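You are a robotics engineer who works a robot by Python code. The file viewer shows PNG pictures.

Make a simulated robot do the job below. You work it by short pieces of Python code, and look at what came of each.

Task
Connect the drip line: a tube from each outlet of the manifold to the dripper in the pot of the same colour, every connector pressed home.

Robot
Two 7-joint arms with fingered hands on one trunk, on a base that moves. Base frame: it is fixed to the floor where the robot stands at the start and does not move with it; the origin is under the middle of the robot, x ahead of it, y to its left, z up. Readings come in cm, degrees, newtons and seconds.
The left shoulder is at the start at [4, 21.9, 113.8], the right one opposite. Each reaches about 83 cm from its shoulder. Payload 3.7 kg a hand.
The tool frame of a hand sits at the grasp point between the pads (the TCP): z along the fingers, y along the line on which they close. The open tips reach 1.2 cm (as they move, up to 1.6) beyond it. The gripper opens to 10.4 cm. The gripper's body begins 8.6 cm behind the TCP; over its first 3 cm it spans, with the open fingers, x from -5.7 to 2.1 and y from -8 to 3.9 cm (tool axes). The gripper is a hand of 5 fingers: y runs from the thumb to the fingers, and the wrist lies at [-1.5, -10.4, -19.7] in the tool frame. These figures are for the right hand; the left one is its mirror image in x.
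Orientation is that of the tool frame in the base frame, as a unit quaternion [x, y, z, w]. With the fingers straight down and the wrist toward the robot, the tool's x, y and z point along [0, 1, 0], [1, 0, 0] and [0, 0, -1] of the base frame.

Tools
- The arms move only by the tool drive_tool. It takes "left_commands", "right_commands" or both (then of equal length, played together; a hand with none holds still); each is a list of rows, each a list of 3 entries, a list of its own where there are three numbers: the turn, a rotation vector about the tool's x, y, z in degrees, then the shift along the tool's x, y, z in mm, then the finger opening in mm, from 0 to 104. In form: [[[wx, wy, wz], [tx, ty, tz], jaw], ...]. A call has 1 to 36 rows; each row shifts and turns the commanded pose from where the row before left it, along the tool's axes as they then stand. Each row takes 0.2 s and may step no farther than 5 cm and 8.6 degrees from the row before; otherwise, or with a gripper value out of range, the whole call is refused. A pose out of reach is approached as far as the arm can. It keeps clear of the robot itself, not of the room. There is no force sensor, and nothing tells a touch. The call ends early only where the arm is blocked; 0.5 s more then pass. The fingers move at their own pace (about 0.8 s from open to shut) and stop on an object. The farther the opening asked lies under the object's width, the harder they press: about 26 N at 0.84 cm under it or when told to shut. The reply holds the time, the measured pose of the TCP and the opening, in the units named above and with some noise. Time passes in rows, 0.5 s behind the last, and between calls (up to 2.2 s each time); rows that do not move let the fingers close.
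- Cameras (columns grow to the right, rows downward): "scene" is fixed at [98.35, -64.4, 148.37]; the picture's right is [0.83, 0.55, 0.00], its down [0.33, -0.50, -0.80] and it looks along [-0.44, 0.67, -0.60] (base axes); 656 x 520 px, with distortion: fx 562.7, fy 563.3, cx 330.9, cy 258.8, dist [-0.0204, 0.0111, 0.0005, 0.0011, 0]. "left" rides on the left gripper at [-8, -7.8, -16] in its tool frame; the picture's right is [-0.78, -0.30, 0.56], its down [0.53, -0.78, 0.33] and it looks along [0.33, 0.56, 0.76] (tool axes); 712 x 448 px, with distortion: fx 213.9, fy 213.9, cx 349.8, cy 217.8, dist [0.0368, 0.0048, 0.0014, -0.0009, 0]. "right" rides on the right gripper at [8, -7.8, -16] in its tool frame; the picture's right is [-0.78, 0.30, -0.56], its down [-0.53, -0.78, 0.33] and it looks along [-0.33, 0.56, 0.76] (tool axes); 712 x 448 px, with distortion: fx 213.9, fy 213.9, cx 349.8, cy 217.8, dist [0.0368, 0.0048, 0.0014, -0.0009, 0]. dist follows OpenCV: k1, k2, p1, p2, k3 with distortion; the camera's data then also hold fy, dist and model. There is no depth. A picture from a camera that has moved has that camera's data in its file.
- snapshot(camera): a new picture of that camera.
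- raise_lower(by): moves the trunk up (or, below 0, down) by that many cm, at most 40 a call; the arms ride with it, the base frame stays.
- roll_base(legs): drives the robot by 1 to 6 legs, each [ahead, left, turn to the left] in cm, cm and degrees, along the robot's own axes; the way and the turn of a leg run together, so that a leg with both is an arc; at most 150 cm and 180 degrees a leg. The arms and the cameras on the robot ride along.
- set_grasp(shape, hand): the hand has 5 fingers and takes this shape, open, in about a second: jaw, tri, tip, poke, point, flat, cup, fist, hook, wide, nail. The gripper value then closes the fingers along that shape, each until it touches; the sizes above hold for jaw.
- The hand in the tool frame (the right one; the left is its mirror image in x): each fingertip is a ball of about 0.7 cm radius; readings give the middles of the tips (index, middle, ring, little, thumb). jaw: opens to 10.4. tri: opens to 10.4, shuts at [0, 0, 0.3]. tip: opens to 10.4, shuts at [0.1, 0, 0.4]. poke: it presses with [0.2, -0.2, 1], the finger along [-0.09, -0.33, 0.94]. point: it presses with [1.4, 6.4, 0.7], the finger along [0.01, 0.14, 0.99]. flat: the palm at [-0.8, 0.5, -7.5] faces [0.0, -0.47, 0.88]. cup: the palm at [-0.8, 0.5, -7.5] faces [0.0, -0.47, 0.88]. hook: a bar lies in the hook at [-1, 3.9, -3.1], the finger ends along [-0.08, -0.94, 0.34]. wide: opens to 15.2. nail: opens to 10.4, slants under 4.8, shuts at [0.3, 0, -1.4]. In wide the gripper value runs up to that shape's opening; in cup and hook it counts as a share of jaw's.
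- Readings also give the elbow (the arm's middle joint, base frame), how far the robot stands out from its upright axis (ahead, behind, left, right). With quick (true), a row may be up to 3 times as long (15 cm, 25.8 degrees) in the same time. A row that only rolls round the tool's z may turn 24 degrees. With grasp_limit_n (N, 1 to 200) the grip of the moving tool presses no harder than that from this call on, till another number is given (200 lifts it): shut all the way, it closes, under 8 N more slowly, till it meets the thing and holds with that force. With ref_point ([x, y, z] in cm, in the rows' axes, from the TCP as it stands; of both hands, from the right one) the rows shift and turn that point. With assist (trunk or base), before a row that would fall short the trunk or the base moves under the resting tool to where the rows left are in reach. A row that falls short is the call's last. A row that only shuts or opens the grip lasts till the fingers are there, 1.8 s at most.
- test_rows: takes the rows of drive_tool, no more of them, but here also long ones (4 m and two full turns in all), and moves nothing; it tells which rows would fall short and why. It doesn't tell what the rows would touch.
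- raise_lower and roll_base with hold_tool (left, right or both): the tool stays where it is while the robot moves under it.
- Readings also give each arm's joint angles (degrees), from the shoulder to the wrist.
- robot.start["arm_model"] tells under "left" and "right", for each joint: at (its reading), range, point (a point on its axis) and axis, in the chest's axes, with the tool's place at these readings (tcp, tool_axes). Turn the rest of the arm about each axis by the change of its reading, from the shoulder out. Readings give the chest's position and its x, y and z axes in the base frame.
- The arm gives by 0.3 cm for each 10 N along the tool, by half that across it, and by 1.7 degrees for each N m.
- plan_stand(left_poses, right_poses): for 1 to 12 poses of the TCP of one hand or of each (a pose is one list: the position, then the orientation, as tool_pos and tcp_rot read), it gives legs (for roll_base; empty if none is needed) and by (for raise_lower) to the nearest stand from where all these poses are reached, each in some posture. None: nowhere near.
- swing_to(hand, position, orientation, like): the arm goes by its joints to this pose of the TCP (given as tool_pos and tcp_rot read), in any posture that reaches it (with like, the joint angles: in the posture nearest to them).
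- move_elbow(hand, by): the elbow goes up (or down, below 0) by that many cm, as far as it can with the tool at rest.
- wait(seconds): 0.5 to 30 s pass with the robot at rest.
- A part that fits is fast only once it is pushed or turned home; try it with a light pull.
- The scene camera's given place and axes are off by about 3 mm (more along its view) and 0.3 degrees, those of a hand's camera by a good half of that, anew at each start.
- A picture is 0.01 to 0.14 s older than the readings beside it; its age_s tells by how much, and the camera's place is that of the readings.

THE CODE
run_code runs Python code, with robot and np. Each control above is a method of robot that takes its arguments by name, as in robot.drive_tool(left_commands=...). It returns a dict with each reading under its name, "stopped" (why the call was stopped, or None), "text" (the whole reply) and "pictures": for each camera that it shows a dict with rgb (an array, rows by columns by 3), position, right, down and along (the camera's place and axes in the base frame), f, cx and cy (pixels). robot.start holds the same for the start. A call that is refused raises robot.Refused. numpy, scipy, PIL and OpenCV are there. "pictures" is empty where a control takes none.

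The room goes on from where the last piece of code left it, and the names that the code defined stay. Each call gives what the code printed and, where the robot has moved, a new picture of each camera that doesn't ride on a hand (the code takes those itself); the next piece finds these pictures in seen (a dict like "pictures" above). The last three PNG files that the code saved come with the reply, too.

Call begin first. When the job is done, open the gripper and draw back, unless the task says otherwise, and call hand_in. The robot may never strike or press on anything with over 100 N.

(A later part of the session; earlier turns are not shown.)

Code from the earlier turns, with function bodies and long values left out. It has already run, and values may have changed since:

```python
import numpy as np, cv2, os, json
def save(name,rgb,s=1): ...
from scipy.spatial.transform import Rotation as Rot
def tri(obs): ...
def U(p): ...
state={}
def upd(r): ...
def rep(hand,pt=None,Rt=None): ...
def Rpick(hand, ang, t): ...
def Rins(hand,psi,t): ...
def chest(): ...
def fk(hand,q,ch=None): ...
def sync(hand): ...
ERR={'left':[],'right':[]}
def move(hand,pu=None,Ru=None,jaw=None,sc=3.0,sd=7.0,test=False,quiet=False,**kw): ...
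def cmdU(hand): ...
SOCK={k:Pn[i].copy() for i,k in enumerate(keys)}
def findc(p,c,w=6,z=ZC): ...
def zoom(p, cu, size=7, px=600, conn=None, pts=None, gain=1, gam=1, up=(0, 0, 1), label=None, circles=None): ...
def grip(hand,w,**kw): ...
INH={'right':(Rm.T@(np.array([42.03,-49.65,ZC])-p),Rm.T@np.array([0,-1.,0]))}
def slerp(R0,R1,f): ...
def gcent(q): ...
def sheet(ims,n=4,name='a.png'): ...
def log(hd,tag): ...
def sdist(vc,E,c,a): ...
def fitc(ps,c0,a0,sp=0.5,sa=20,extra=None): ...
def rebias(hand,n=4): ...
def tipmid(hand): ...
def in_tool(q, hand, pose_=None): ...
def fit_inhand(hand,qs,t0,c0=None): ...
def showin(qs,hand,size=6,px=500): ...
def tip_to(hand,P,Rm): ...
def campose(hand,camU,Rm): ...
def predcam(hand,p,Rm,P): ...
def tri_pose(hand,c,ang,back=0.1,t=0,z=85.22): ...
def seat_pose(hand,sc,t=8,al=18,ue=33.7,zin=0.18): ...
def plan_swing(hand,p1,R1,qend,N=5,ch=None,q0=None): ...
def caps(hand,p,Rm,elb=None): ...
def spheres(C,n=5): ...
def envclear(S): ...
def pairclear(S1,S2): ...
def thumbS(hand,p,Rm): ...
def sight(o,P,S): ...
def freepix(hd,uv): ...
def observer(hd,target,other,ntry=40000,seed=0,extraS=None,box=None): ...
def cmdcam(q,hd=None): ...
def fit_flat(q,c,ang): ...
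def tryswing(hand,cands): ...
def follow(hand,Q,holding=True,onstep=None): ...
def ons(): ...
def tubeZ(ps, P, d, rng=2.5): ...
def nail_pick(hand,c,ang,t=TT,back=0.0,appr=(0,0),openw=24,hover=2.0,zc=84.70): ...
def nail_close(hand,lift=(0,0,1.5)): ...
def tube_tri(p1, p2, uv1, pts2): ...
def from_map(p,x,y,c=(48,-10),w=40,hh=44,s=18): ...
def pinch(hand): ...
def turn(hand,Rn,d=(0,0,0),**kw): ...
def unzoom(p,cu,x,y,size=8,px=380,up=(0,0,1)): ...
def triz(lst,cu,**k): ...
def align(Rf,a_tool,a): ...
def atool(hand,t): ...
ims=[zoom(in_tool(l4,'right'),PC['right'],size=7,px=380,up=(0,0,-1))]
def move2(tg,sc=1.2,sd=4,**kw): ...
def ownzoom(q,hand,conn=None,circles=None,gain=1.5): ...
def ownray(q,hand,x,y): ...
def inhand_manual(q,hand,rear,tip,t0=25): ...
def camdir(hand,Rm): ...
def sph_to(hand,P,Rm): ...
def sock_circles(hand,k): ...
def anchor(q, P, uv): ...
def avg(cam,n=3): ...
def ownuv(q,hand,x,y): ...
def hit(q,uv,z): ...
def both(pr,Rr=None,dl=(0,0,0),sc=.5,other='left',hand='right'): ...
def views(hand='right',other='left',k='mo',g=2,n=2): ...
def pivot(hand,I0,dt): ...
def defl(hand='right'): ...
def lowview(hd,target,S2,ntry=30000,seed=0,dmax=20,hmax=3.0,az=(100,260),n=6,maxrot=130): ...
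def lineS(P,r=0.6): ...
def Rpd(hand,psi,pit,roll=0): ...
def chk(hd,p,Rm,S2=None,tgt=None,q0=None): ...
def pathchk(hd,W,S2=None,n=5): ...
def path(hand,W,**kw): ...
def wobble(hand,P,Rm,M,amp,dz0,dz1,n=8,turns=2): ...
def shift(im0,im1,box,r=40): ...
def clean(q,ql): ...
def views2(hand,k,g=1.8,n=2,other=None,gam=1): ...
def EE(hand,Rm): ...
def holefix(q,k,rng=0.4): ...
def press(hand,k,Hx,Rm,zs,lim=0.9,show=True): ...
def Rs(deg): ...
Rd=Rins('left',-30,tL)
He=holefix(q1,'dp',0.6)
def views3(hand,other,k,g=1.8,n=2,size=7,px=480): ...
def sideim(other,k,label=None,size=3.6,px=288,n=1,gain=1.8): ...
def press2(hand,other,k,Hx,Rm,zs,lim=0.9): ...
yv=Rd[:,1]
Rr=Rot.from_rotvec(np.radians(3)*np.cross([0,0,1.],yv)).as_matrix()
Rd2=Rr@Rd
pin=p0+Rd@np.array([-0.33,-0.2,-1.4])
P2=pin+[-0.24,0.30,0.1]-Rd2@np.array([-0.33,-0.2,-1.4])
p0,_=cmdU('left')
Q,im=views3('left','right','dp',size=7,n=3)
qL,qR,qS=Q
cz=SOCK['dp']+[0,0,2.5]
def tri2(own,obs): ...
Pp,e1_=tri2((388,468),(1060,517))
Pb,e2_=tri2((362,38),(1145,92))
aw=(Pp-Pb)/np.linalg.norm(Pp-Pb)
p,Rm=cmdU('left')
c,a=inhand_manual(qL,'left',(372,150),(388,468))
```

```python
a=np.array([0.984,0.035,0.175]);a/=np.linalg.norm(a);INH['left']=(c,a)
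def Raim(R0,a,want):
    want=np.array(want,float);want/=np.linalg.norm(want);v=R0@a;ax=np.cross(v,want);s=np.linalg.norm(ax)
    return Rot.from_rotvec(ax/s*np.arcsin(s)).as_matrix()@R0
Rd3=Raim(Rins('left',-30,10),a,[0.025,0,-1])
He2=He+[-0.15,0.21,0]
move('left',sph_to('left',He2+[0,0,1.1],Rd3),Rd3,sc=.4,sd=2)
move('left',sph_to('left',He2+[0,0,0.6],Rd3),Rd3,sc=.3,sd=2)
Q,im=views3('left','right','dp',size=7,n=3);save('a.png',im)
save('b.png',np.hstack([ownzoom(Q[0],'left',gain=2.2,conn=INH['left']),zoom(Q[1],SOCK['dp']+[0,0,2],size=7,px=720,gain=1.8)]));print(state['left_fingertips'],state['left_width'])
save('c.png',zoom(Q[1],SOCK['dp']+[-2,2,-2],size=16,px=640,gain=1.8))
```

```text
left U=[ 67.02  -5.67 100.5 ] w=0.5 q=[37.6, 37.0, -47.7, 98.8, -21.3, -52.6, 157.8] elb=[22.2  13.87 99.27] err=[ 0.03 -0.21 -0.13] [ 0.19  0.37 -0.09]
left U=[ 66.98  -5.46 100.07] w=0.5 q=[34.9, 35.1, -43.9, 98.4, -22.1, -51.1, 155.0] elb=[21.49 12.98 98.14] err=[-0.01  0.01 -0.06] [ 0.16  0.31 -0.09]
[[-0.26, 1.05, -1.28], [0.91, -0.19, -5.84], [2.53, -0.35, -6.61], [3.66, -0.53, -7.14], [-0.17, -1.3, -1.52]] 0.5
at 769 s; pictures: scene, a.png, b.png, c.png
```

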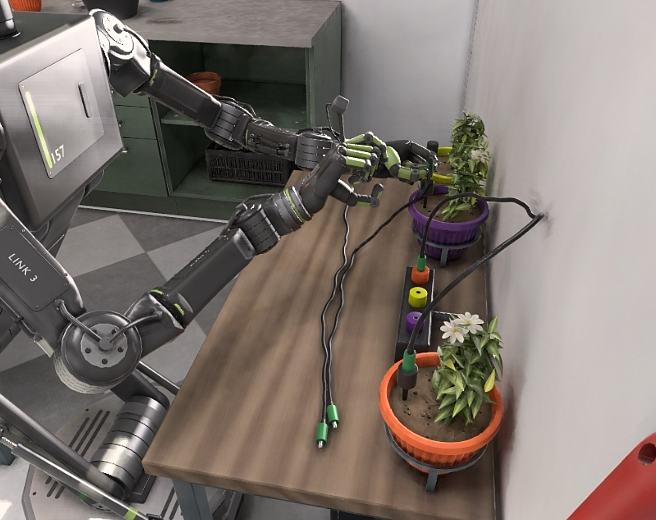

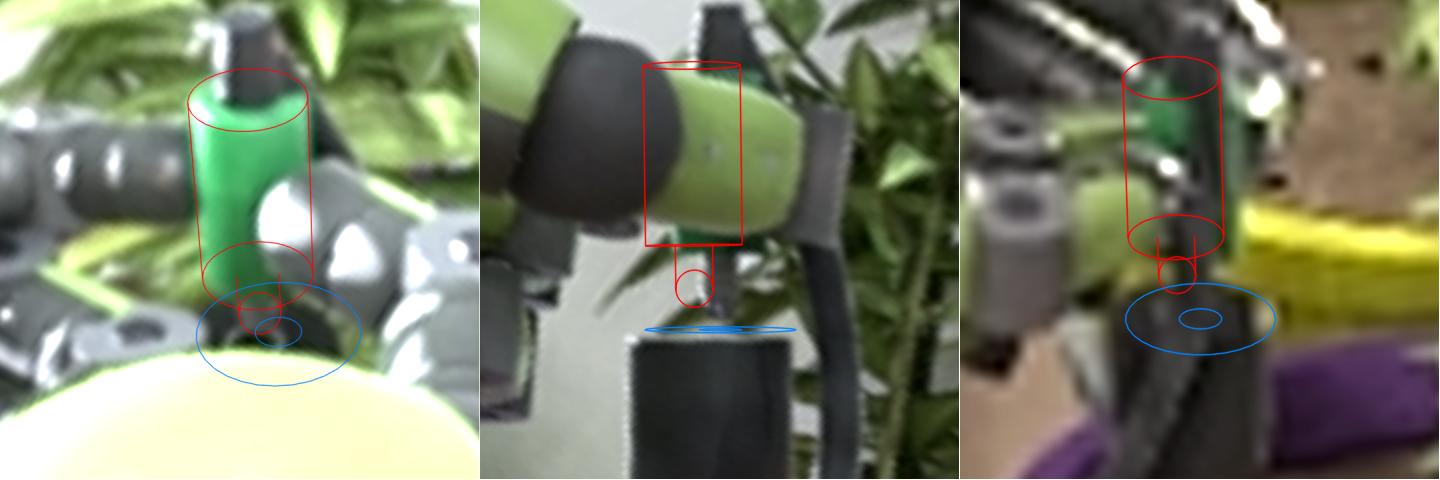

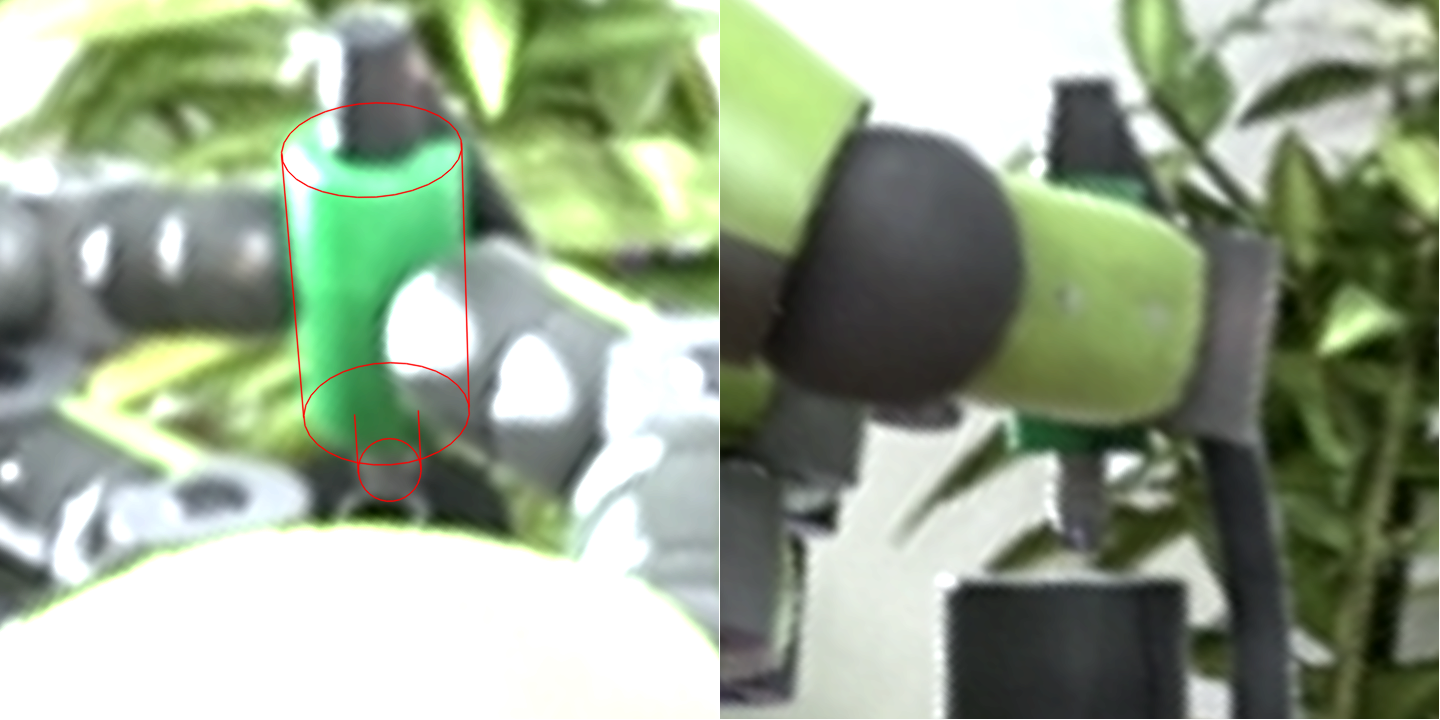

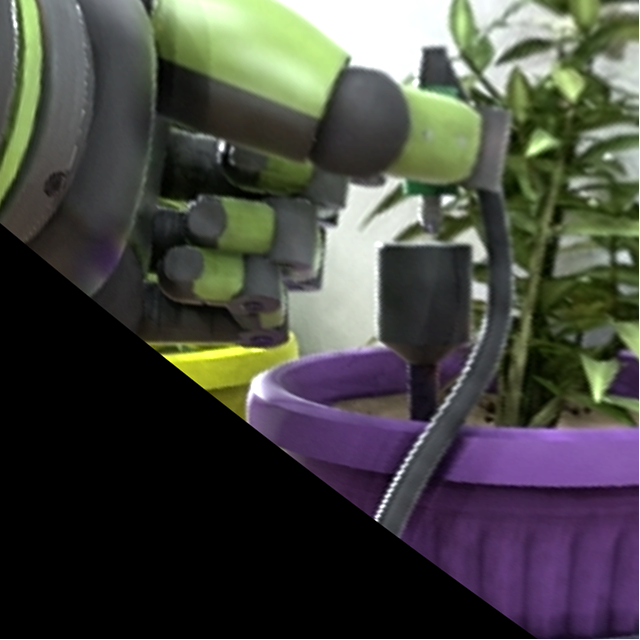

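```python
def solve_off(hand,Rm,own_px,qo,k,obs_cm,hs):
    E1,E2=EE(hand,Rm);o=U(qo['position']);d=SOCK[k]-o;d[2]=0;d/=np.linalg.norm(d);L=np.cross(d,[0,0,1.])
    A=np.array([E1[:2],E2[:2],L[:2]*1.5]);b=np.array([own_px[0]/110-E1[2]*hs,own_px[1]/110-E2[2]*hs,obs_cm*1.5])
    e=np.linalg.lstsq(A,b,rcond=None)[0];print('pin-hole',e,'res',A@e-b);return np.r_[e,0]
e=solve_off('left',Rd3,(6,45),Q[1],'dp',0.14,0.52)
He3=He2-e
move('left',sph_to('left',He3+[0,0,0.45],Rd3),Rd3,sc=.1)
FK0=fk('left',np.array(state['left_joint angles']))[0]-cmdU('left')[0]
def sideim(other,k,label=None,size=6,px=480,n=1,gain=1.8):
    return zoom(avg(other,n),SOCK[k]+[0,0,2],size=size,px=px,gain=gain,label=label)[:,96:-96]
o0=[sideim('right','dp','hover')]
o,d=press2('left','right','dp',He3,Rd3,[0.15,-0.05,-0.2,-0.35]);sheet(o0+o,5)
```

```text
pin-hole [ 0.03 -0.12] res [ 0.04  0.04 -0.03]
left U=[67.06 -5.48 99.88] w=0.5 q=[33.3, 33.7, -41.5, 98.0, -22.4, -50.1, 153.0] elb=[20.99 12.47 97.61] err=[ 0.1  -0.14 -0.1 ] [ 0.19  0.37 -0.09]
cmd 0.15 defl [-0.01 -0.04  0.04] sphere depth 0.19 w 0.52
cmd -0.05 defl [-0.02 -0.13  0.23] sphere depth 0.18 w 0.5
cmd -0.20 defl [ 0.03 -0.12  0.31] sphere depth 0.11 w 0.49
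cmd -0.35 defl [ 0.03 -0.1   0.33] sphere depth -0.02 w 0.49
at 773 s; pictures: scene, a.png
```

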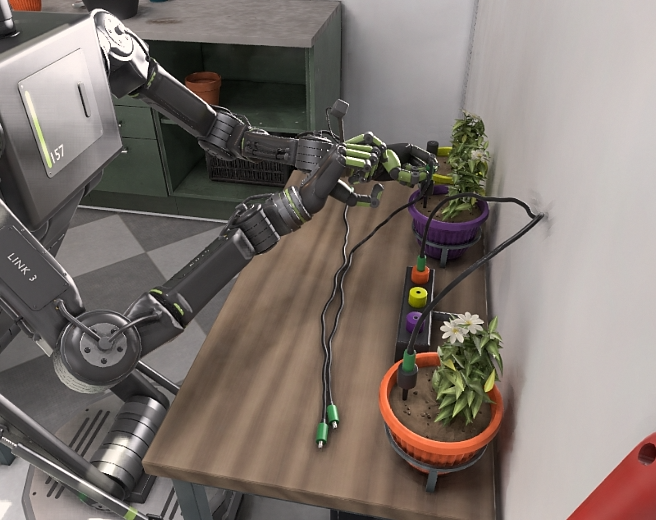

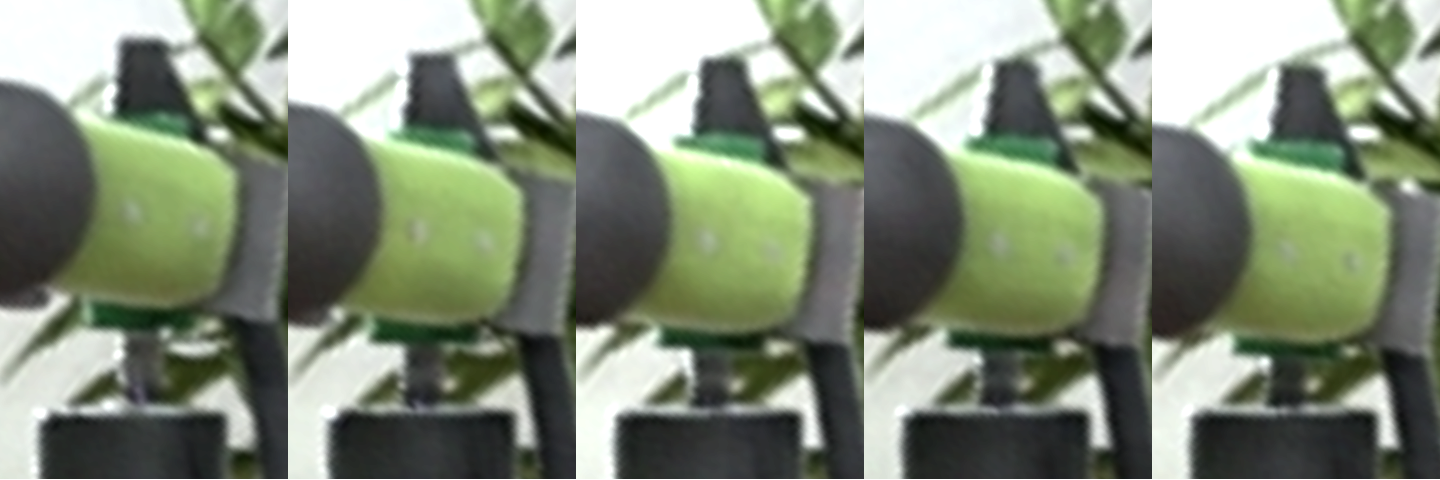

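```python
Lv=np.array([0.5,-0.87,0])
o,d=press2('left','right','dp',He3-0.13*Lv,Rd3,[-0.35,-0.5,-0.65]);sheet(o,3)
q=avg('left',1);save('b.png',ownzoom(q,'left',gain=2.2,conn=INH['left']))
```

```text
cmd -0.35 defl [ 0.08 -0.25  0.29] sphere depth -0.06 w 0.49
cmd -0.50 defl [ 0.07 -0.17  0.38] sphere depth -0.12 w 0.49
cmd -0.65 defl [ 0.08 -0.12  0.39] sphere depth -0.26 w 0.49
at 774 s; pictures: scene, a.png, b.png
```

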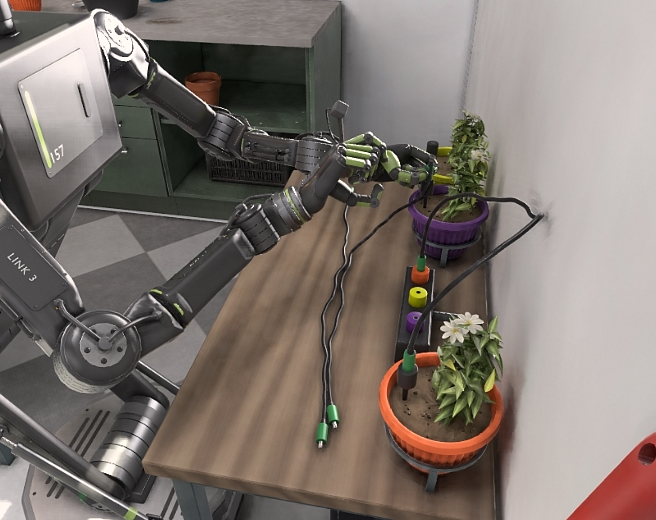

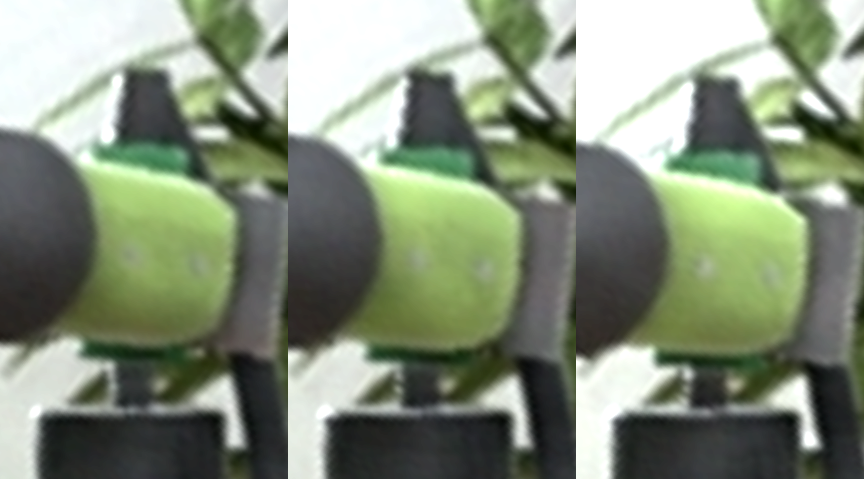

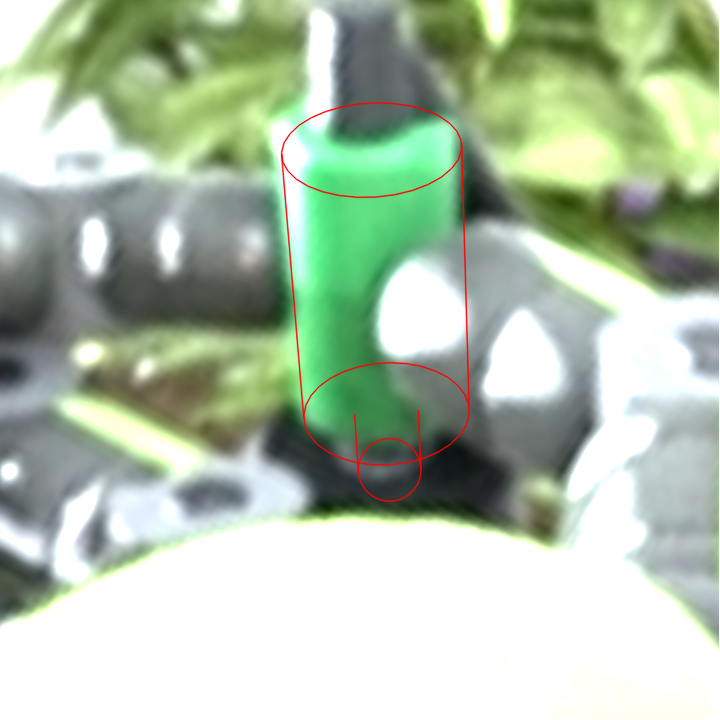

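```python
o,d=press2('left','right','dp',He3-0.15*Lv,Rd3,[-0.85,-1.05,-1.2,-1.35],lim=0.8);sheet(o,4)
q=avg('left',1);save('b.png',ownzoom(q,'left',gain=2.2,conn=INH['left']))
```

```text
cmd -0.85 defl [ 0.1  -0.11  0.55] sphere depth -0.30 w 0.49
cmd -1.05 defl [ 0.09 -0.12  0.69] sphere depth -0.36 w 0.49
cmd -1.20 defl [ 0.06 -0.06  0.48] sphere depth -0.72 w 0.49
cmd -1.35 defl [ 0.05 -0.09  0.58] sphere depth -0.77 w 0.49
at 778 s; pictures: scene, a.png, b.png
```

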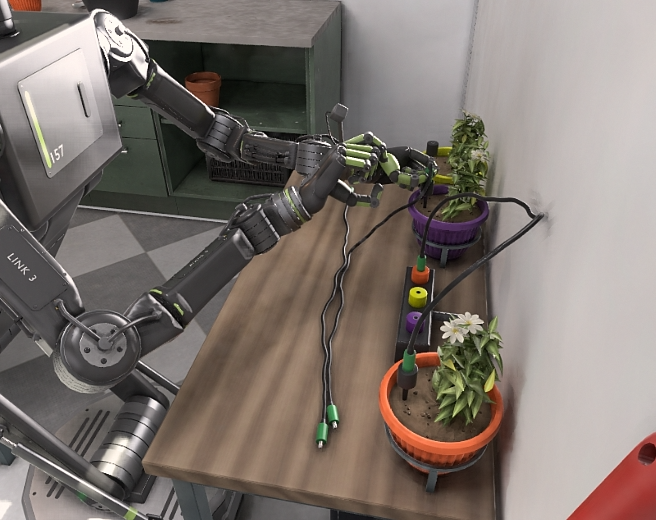

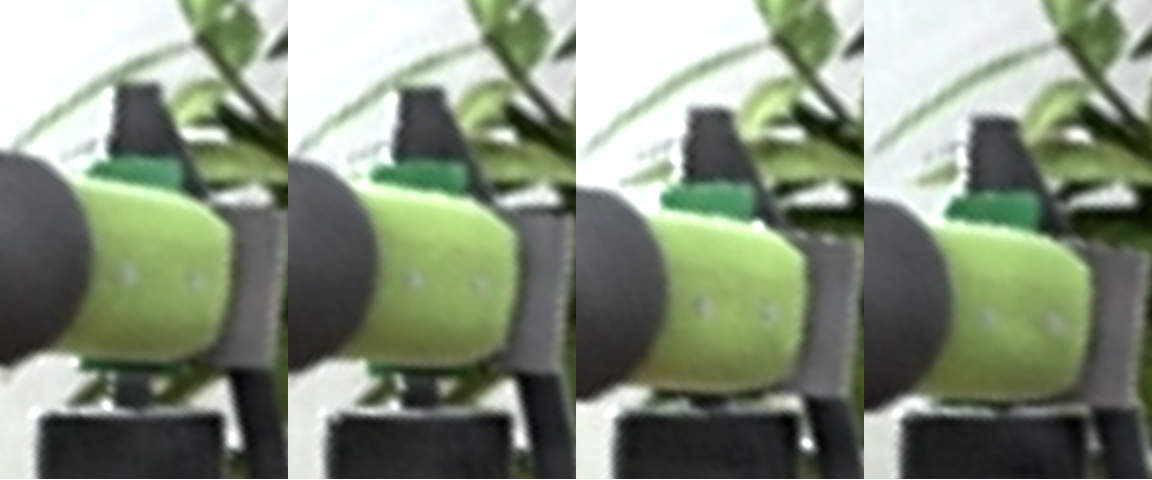

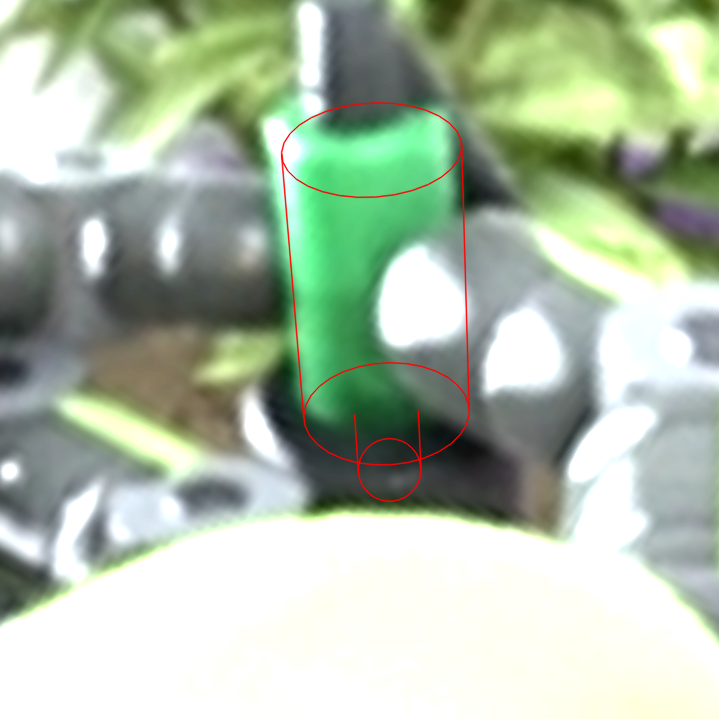

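```python
o,d=press2('left','right','dp',He3-0.15*Lv,Rd3,[-1.5,-1.62],lim=0.78)
move('left',cmdU('left')[0]+[0,0,d[2]-0.1]+0.1*Lv,Rd3,sc=.2,quiet=True)
o.append(sideim('right','dp','unloaded'))
grip('left',26)
p,_=cmdU('left');hdl=np.array([np.cos(np.radians(-30)),np.sin(np.radians(-30)),0])
move('left',p-hdl*2+[0,0,0.6],Rd3,sc=.6,quiet=True)
move('left',p-hdl*7+[0,2,3],Rins('left',-30,20),sc=1.5)
o.append(sideim('right','dp','free',n=3));sheet(o,len(o))
q=avg('right',1);save('b.png',q['rgb'],1.8)
```

```text
cmd -1.50 defl [ 0.05 -0.06  0.79] sphere depth -0.71 w 0.49
left w 2.96 [[-0.25, 2.05, -1.42], [0.87, -0.36, -4.71], [-0.17, -2.39, -1.56]]
left U=[ 60.65   0.14 101.67] w=2.71 q=[28.1, 47.9, -35.1, 115.2, -4.6, -60.0, 139.3] elb=[ 16.8   18.83 100.74] err=[-0.22 -0.06 -0.06] [-0.19  0.07  0.29]
at 783 s; pictures: scene, a.png, b.png
```

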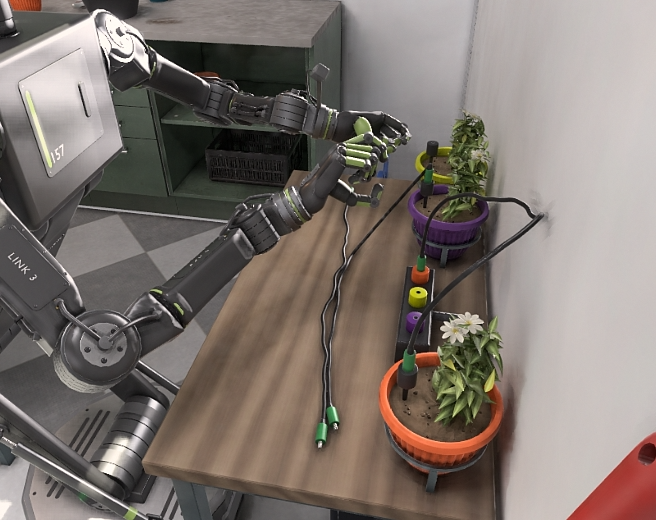

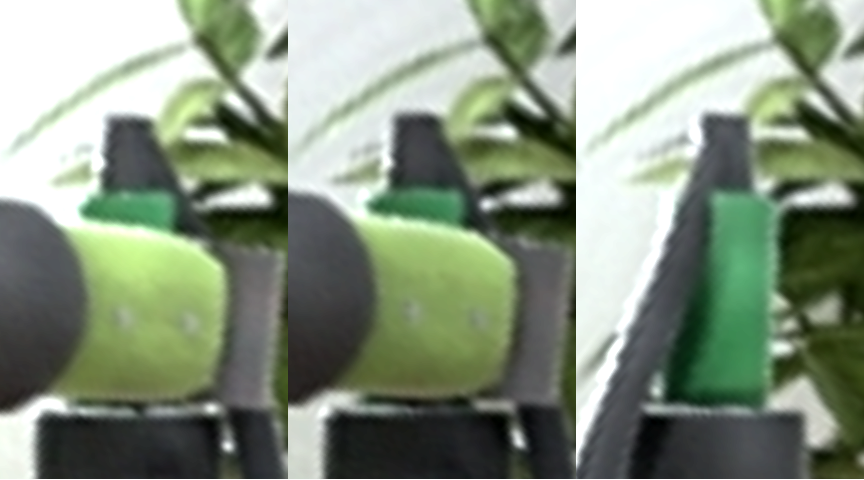

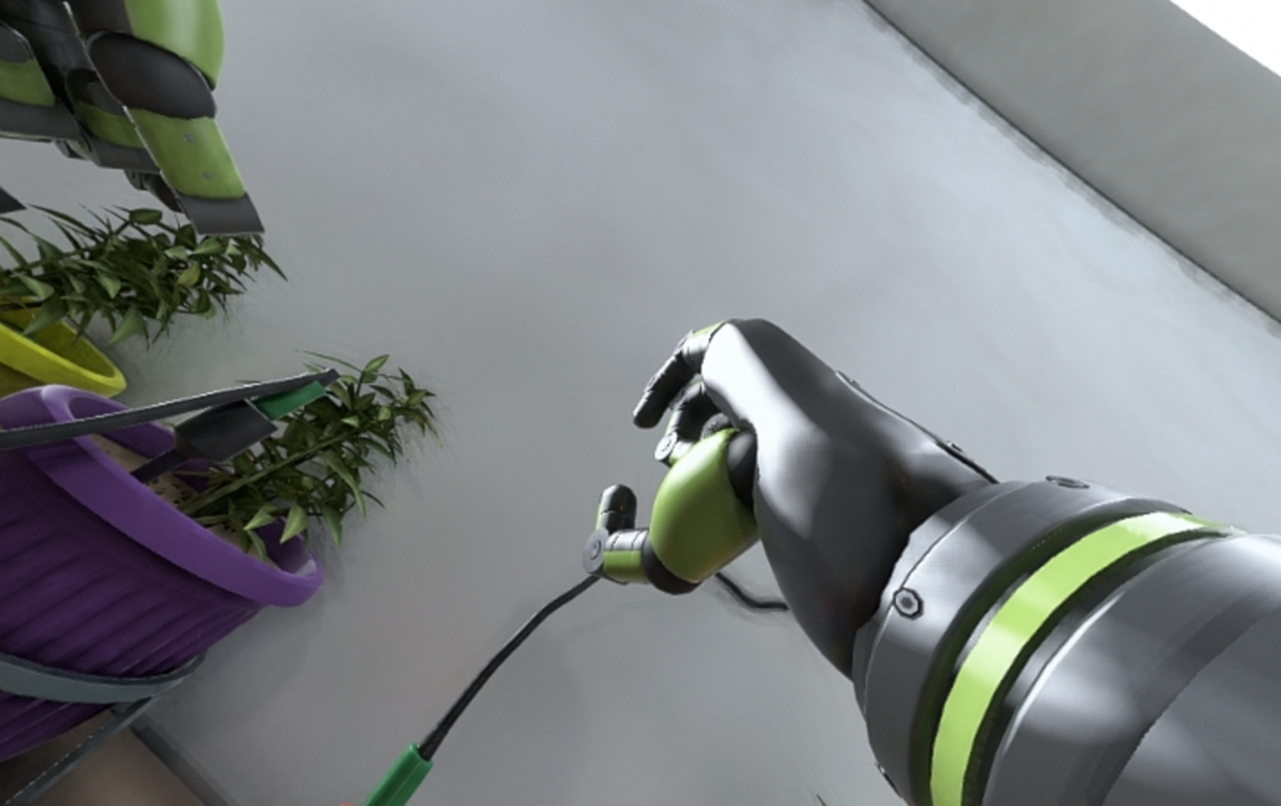

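```python
pr,Rr_=cmdU('right')
move('right',pr+[-2,-20,3],Rr_,sc=3)
W=[(np.array([52,-2,106.]),slerp(Rins('left',-30,20),Rpick('left',90,28),0.5)),(np.array([50,-3,99.]),Rpick('left',90,28))]
pathchk('left',W,spheres(caps('right',*cmdU('right'),U(state['right_elbow']))))
```

```text
right U=[ 57.9  -40.56 109.8 ] w=3.25 q=[39.3, 52.2, -59.0, 113.9, -76.7, -38.8, 108.1] elb=[ 19.35 -72.29 103.99] err=[-0.03 -0.05 -0.07] [-0.06 -0.12 -0.19]
[ 52.  -2. 106.] q [ 58.  57. -49. 128.  33. -89.  89.] er 0.00 env 6.6 pair 29.0
[50. -3. 99.] q [  97.   43. -103.  117.   48.  -94.   66.] er 0.00 env 9.9 pair 17.1
14 every row is in reach
at 785 s; pictures: scene
```

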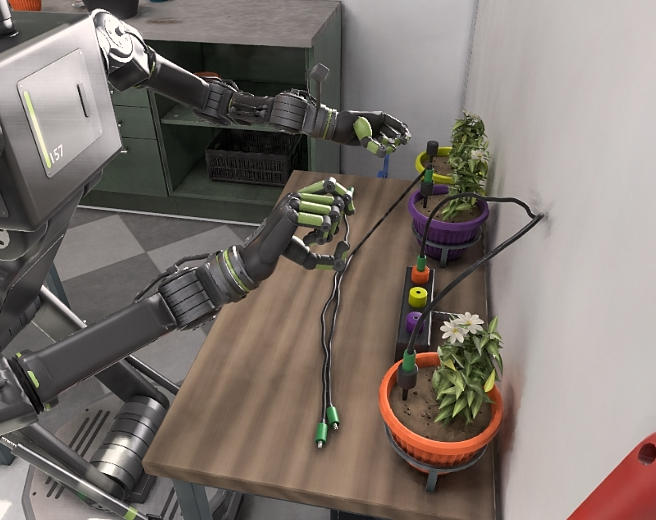

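```python
for p_,R_ in W: move('left',p_,R_,sc=3)
r=upd(robot.roll_base(legs=[[0,15,0]]));sync('left');sync('right');ERR['left']=[];ERR['right']=[]
print(chest()[0],state['robot x, y, heading'],r['stopped']);rep('left');rep('right')
move('left',[50,14,93],Rpick('left',90,28),sc=2)
ql=avg('left',2);qs=avg('scene',2)
cB,anB=fit_flat(ql,findc(ql,[49.3,11.9],w=6)[0],90);print(cB,anB)
a=np.array([np.cos(np.radians(anB)),np.sin(np.radians(anB)),0])
save('a.png',np.hstack([zoom(x,cB,size=7,px=500,conn=(cB,a),gain=1.3) for x in (ql,qs)]))
```

```text
left U=[ 52.08  -2.28 106.  ] w=2.71 q=[56.4, 56.3, -47.2, 128.5, 32.5, -90.0, 88.2] elb=[ 21.45  21.44 110.22] err=[ 0.08 -0.28  0.  ] [-0.14  0.01  0.17]
left U=[49.85 -3.1  99.04] w=2.71 q=[70.1, 41.7, -70.5, 117.7, 33.1, -108.6, 49.7] elb=[ 28.75  15.61 111.19] err=[-0.15 -0.1   0.04] [0.13 0.27 0.11]
[  1.26 -10.69 119.22] [4.98, -9.68, 23.3] None
left U=[49.85 12.32 98.86] w=2.71 q=[70.0, 41.7, -70.4, 117.7, 33.1, -108.5, 49.7] elb=[ 28.17  30.82 111.36]
right U=[ 57.77 -25.1  109.92] w=3.25 q=[40.7, 52.6, -60.5, 114.2, -75.9, -39.8, 107.8] elb=[ 19.62 -56.93 104.08]
left U=[50.05 14.11 92.87] w=2.71 q=[63.1, 44.7, -73.5, 115.9, 26.5, -100.6, 51.3] elb=[ 26.4   32.02 108.95] err=[ 0.05  0.11 -0.13] [0.06 0.32 0.29]
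[49.25 11.83 84.73] 90.62392397462418
at 792 s; pictures: scene, a.png
```

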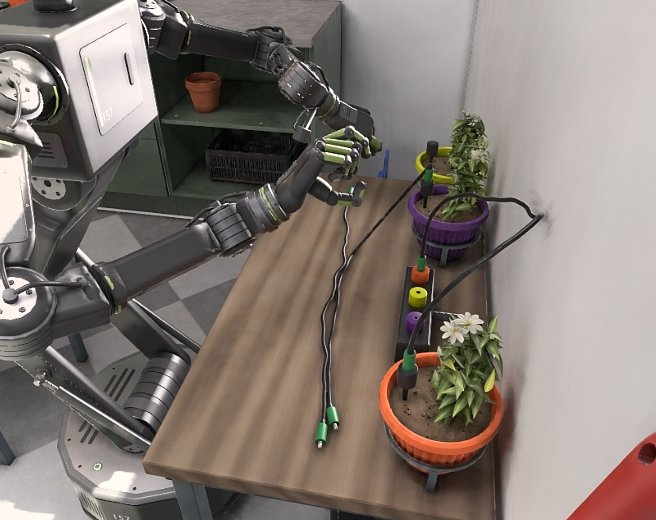

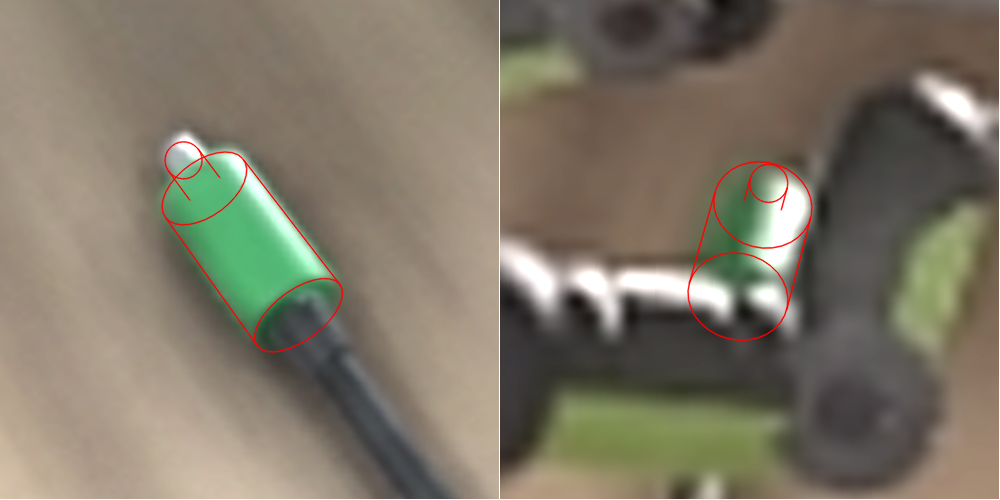

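```python
ims.clear()
im=nail_pick('left',cB,anB,28,back=0.15)
nail_close('left')
sheet(ims,3)
Rb=Rins('left',-30,26)
W=[(np.array([49,16,92.]),Rpick('left',105,28)),(np.array([51,17,98.]),slerp(Rpick('left',135,28),Rb,0.3)),(np.array([54,16,102.]),slerp(Rpick('left',150,28),Rb,0.65)),(np.array([58,11,103.]),Rb),(np.array([67,11,100.]),Rb)]
pathchk('left',W,spheres(caps('right',*cmdU('right'),U(state['right_elbow']))))
```

```text
refined [49.04 11.55 84.73] 88.8
left U=[49.32 12.42 83.76] w=2.42 q=[54.3, 41.1, -79.9, 109.8, 15.5, -93.3, 58.4] elb=[ 25.61  30.43 105.26] err=[0.24 0.09 0.21] [-0.34 -0.38 -0.28]
open 796.7 2.42 (array([345.47, 255.84]), 331) [[-0.22, 1.98, -1.32], [0.87, -0.36, -4.71], [-0.27, -2.01, -1.49]]
left w 0.84 [[-0.35, 1.02, -1.36], [0.75, -0.38, -5.13], [-0.28, -1.39, -1.48]]
shut 798.9 0.85 (array([345.94, 254.73]), 233) [[-0.35, 1.02, -1.36], [0.86, -0.31, -5.33], [-0.28, -1.39, -1.48]]
left w 0.73 [[-0.44, 0.91, -1.3], [0.74, -0.26, -5.68], [-0.32, -1.34, -1.54]]
lift 800.5 0.73 (array([346.28, 254.58]), 258) [[-0.44, 0.91, -1.3], [0.74, -0.26, -5.68], [-0.32, -1.34, -1.54]]
[49. 16. 92.] q [  86.   43. -104.  112.   42.  -98.   77.] er 0.00 env -0.2 pair 16.7
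[51. 17. 98.] q [  98.   48. -105.  111.   55.  -96.  112.] er 0.00 env 6.6 pair 19.8
[ 54.  16. 102.] q [ 82.  59. -84. 120.  39. -88. 132.] er 0.00 env 10.2 pair 25.5
[ 58.  11. 103.] q [ 27.  37. -30. 122.  -3. -75. 124.] er 0.00 env 5.8 pair 27.5
[ 67.  11. 100.] q [ 29.  16. -16.  99.  -8. -60. 104.] er 0.00 env -2.4 pair 27.2
18 every row is in reach
at 800 s; pictures: scene, a.png
```

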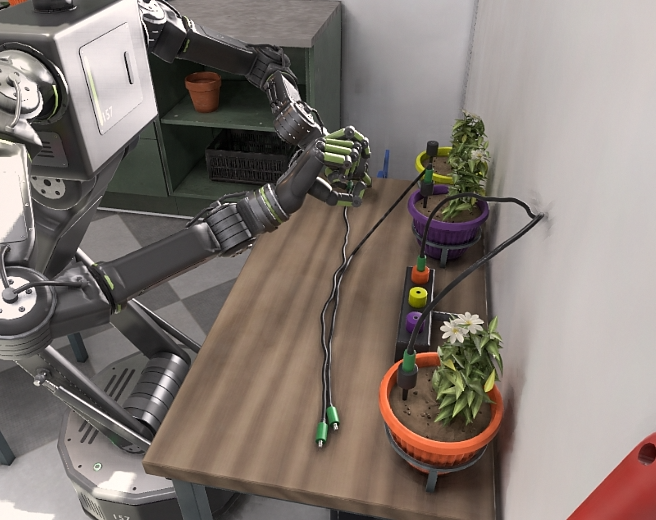

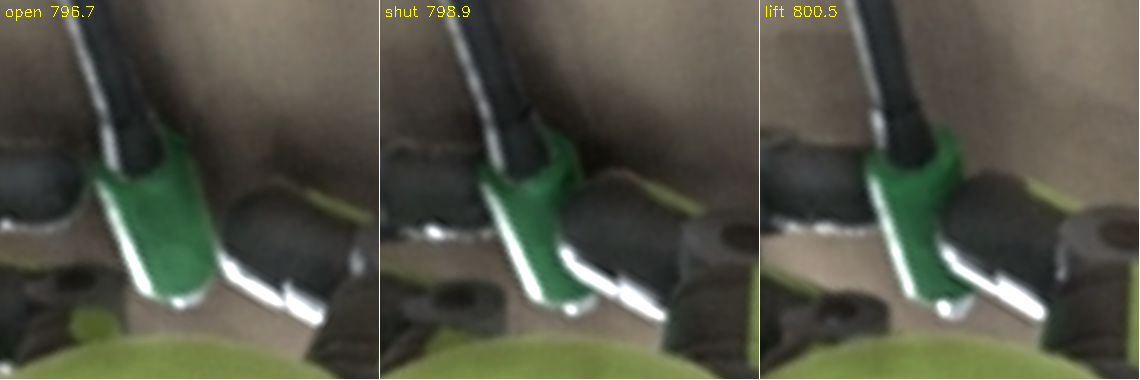

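```python
W=[(np.array([49,11,92.]),Rpick('left',105,28)),(np.array([50,8,98.]),slerp(Rpick('left',135,28),Rb,0.3)),(np.array([53,6.5,101.]),slerp(Rpick('left',150,28),Rb,0.65)),(np.array([59,6.5,101.5]),Rb)]
pathchk('left',W,spheres(caps('right',*cmdU('right'),U(state['right_elbow']))))
ims.clear();SS=[]
for p_,R_ in W[:4]:
    move('left',p_,R_,sc=1.5,sd=5);log('left','w')
    if state['left_width']<0.4: break
sheet(ims,4)
ql=avg('left',3);save('b.png',ownzoom(ql,'left',gain=2))
```

```text
[49. 11. 92.] q [  91.   33. -110.  109.   48.  -98.   85.] er 0.00 env -0.2 pair 13.7
[50.  8. 98.] q [ 105.   32. -112.  110.   65.  -96.  126.] er 0.00 env 6.6 pair 14.3
[ 53.    6.5 101. ] q [ 88.  43. -93. 121.  40. -97. 147.] er 0.00 env 10.0 pair 16.8
[ 59.    6.5 101.5] q [ 28.  28. -33. 118. -11. -76. 122.] er 0.00 env 4.7 pair 22.6
16 every row is in reach
left U=[49.12 10.95 91.99] w=0.62 q=[62.0, 34.2, -72.9, 110.2, 24.3, -114.6, 62.8] elb=[ 29.13  27.52 107.15] err=[ 0.12 -0.05 -0.01] [-0.17 -0.38 -0.26]
w 802.0 0.62 (array([345.17, 255.61]), 250) [[-0.39, 0.88, -1.39], [0.81, -0.15, -5.85], [-0.32, -1.34, -1.54]]
left U=[50.1   8.05 98.04] w=0.61 q=[79.4, 35.2, -80.2, 111.0, 46.8, -115.9, 112.5] elb=[ 31.51  27.78 114.21] err=[0.1  0.05 0.04] [ 0.03 -0.06 -0.29]
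w 804.2 0.61 (array([344.5 , 256.08]), 293) [[-0.27, 0.89, -1.27], [0.81, -0.15, -5.85], [-0.32, -1.34, -1.54]]
left U=[ 53.02   6.64 101.16] w=0.61 q=[81.4, 43.4, -85.0, 121.5, 37.0, -100.6, 142.5] elb=[ 29.21  31.75 116.25] err=[0.02 0.14 0.16] [-0.11 -0.42 -0.01]
w 806.3 0.61 (array([343.98, 255.1 ]), 377) [[-0.39, 0.9, -1.35], [0.81, -0.15, -5.85], [-0.32, -1.34, -1.54]]
left U=[ 59.04   6.53 101.65] w=0.6 q=[65.3, 48.3, -81.3, 119.2, 1.3, -79.4, 160.6] elb=[ 25.62  33.63 110.18] err=[0.04 0.03 0.15] [-0.1  -0.28 -0.41]
w 808.3 0.6 (array([345.07, 255.33]), 349) [[-0.39, 0.9, -1.35], [0.81, -0.15, -5.85], [-0.32, -1.34, -1.54]]
at 809 s; pictures: scene, a.png, b.png
```

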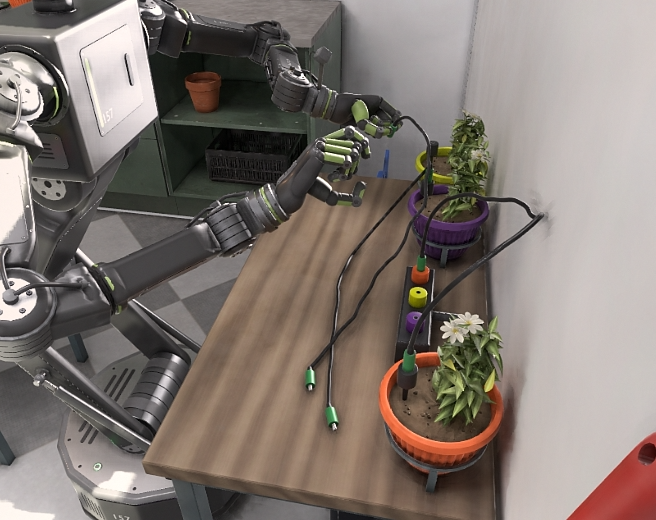

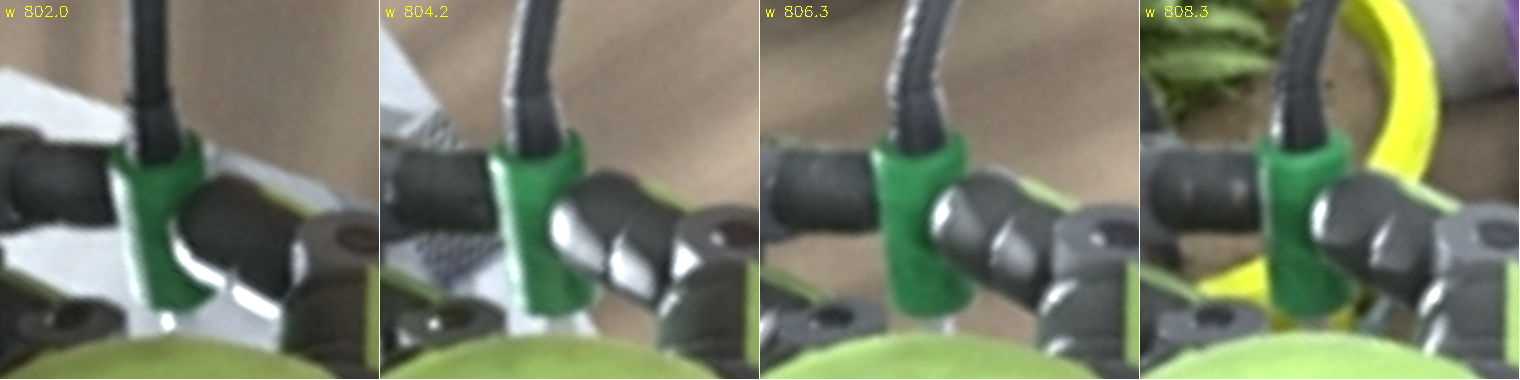

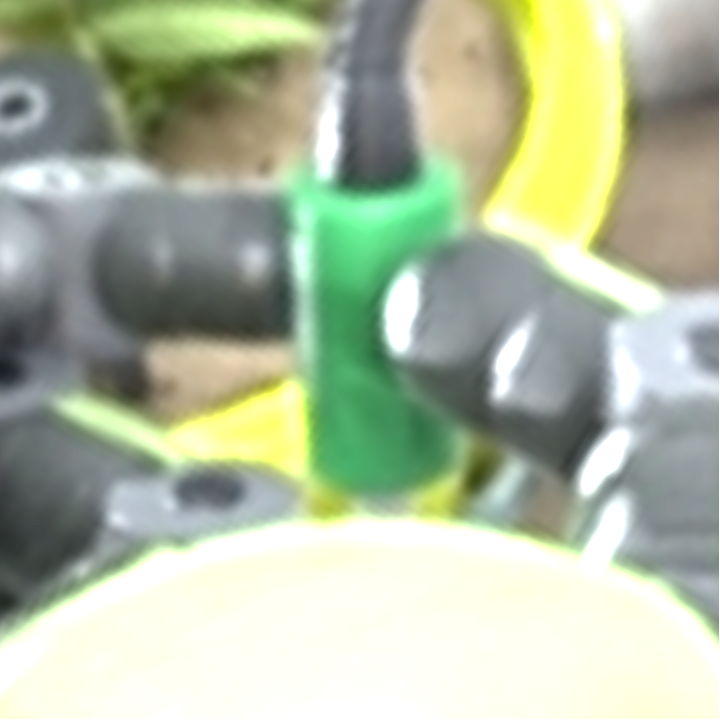

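```python
qs=avg('scene',2);qr=avg('right',1)
save('a.png',qs['rgb'][90:440,280:520],3.2);save('b.png',np.vstack([qr['rgb'],ql['rgb']]),1.6)
```

```text
at 810 s; pictures: a.png, b.png
```

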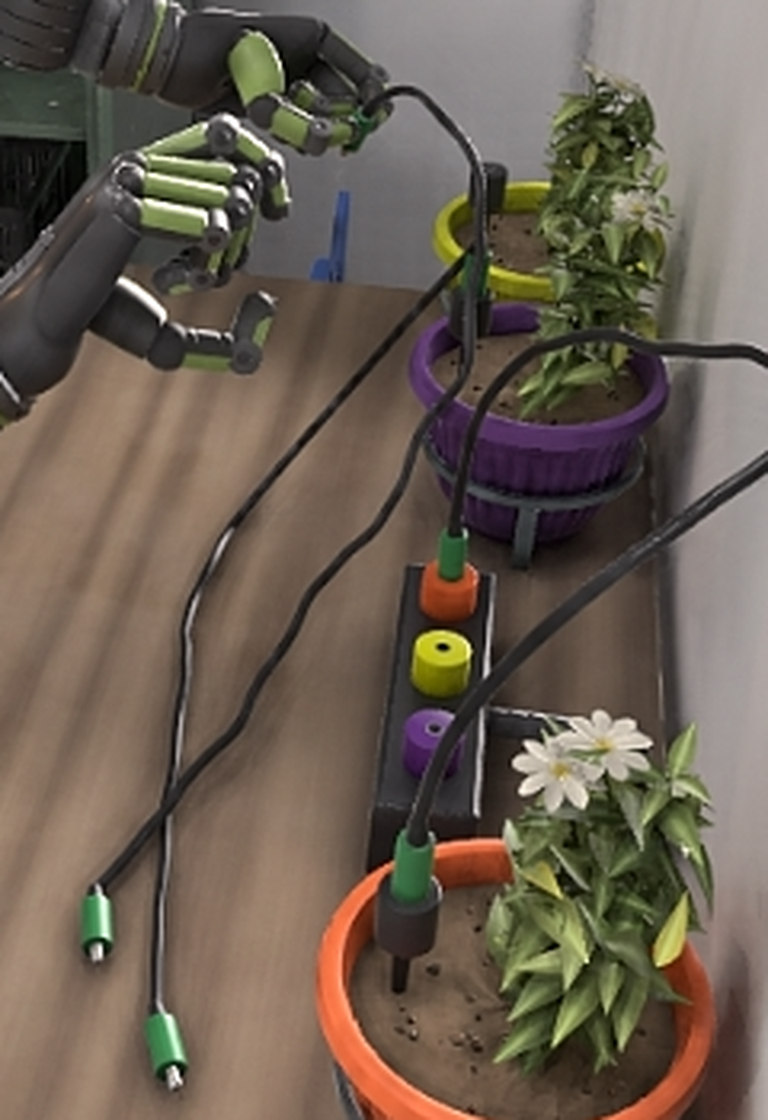

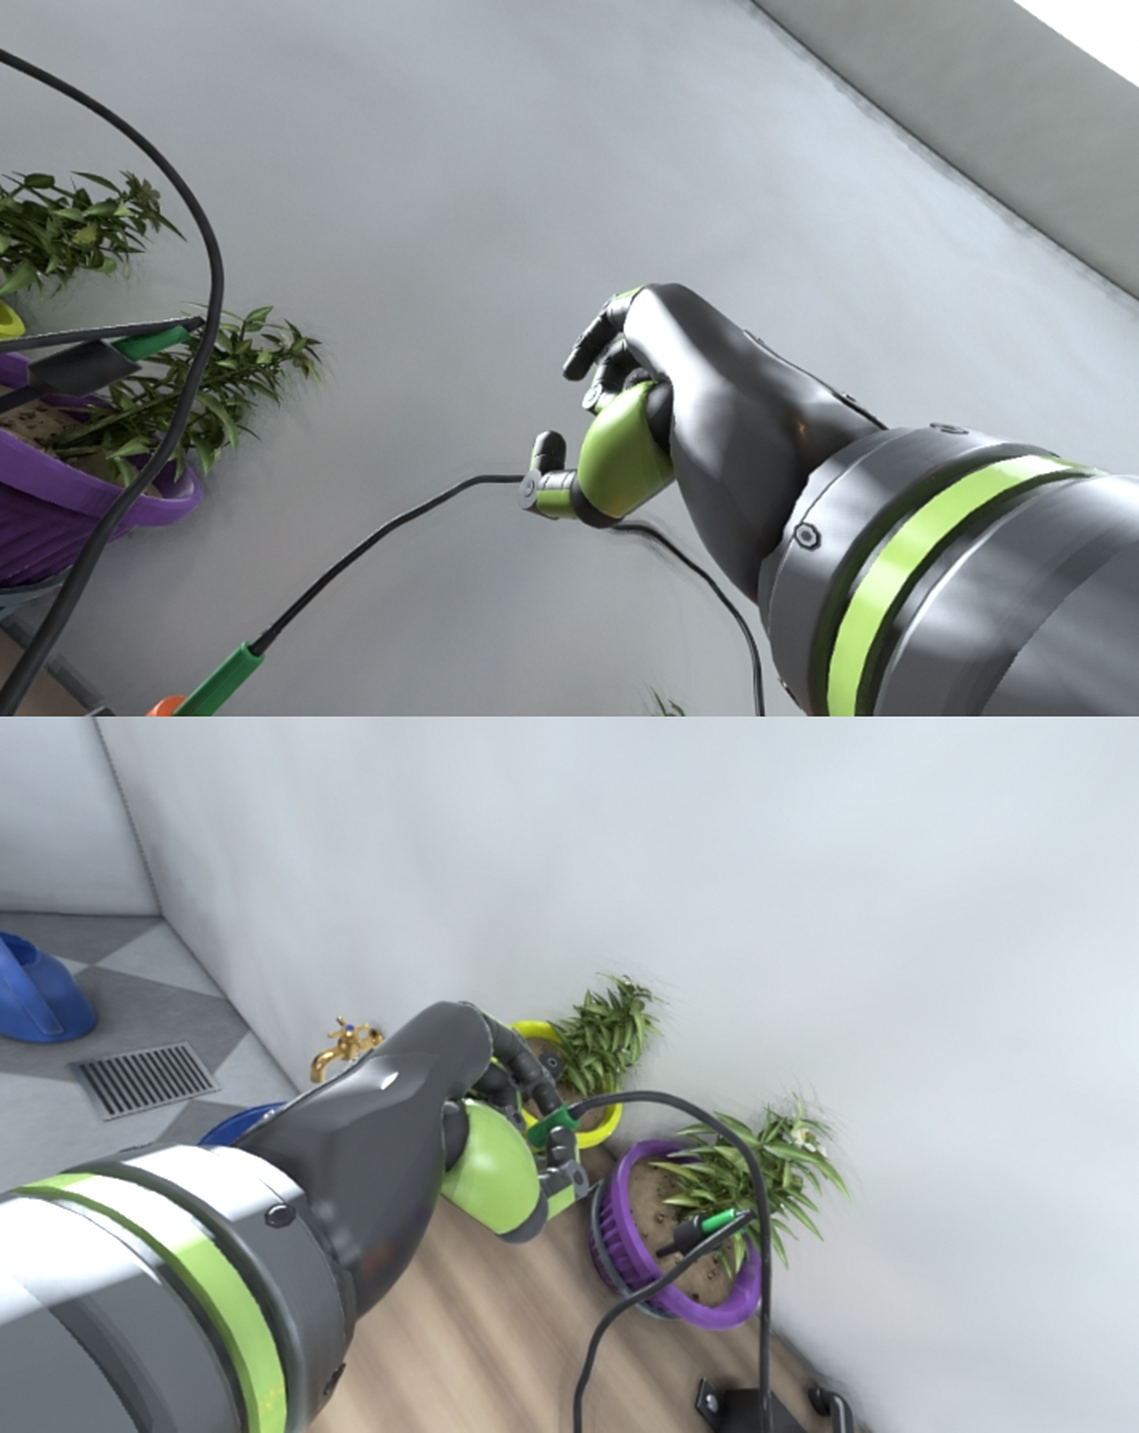

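```python
Rl=Rins('left',-50,30)
W=[(np.array([57,6.5,109.]),Rins('left',-35,28)),(np.array([52,11,107.]),Rl)]
pathchk('left',W,spheres(caps('right',*cmdU('right'),U(state['right_elbow']))))
pr,Rr_=cmdU('right')
move('right',pr+[-3,-9,3],Rr_,sc=3,quiet=True)
for p_,R_ in W: move('left',p_,R_,sc=1.5,sd=4)
r=upd(robot.set_grasp(shape='tri',hand='right'));grip('right',30,grasp_limit_n=200)
qs=avg('scene',2);qr=avg('right',1);ql=avg('left',1)
save('a.png',qs['rgb'][40:440,240:520],3);save('b.png',np.vstack([qr['rgb'],ql['rgb']]),1.6)
```

```text
[ 57.    6.5 109. ] q [ 33.  23. -23. 126.   1. -87. 106.] er 0.00 env 5.7 pair 23.5
[ 52.  11. 107.] q [ 19.  42.  -8. 132.  29. -71.  97.] er 0.00 env 8.8 pair 26.6
4 every row is in reach
left U=[ 56.97   6.43 109.24] w=0.58 q=[68.8, 52.4, -70.4, 126.6, 14.8, -80.6, 148.7] elb=[ 24.67  35.12 112.6 ] err=[-0.03 -0.07  0.24] [-0.38 -0.49 -0.1 ]
left U=[ 51.95  11.02 107.13] w=0.61 q=[65.2, 74.7, -71.1, 132.1, 22.8, -51.2, 140.4] elb=[ 14.6   41.45 115.85] err=[-0.05  0.02  0.13] [-0.5  -0.25  0.14]
right w 3.1 [[0.74, 2.21, 0.45], [-0.93, 2.28, 0.34], [0.06, -2.3, 0.22]]
at 818 s; pictures: scene, a.png, b.png
```

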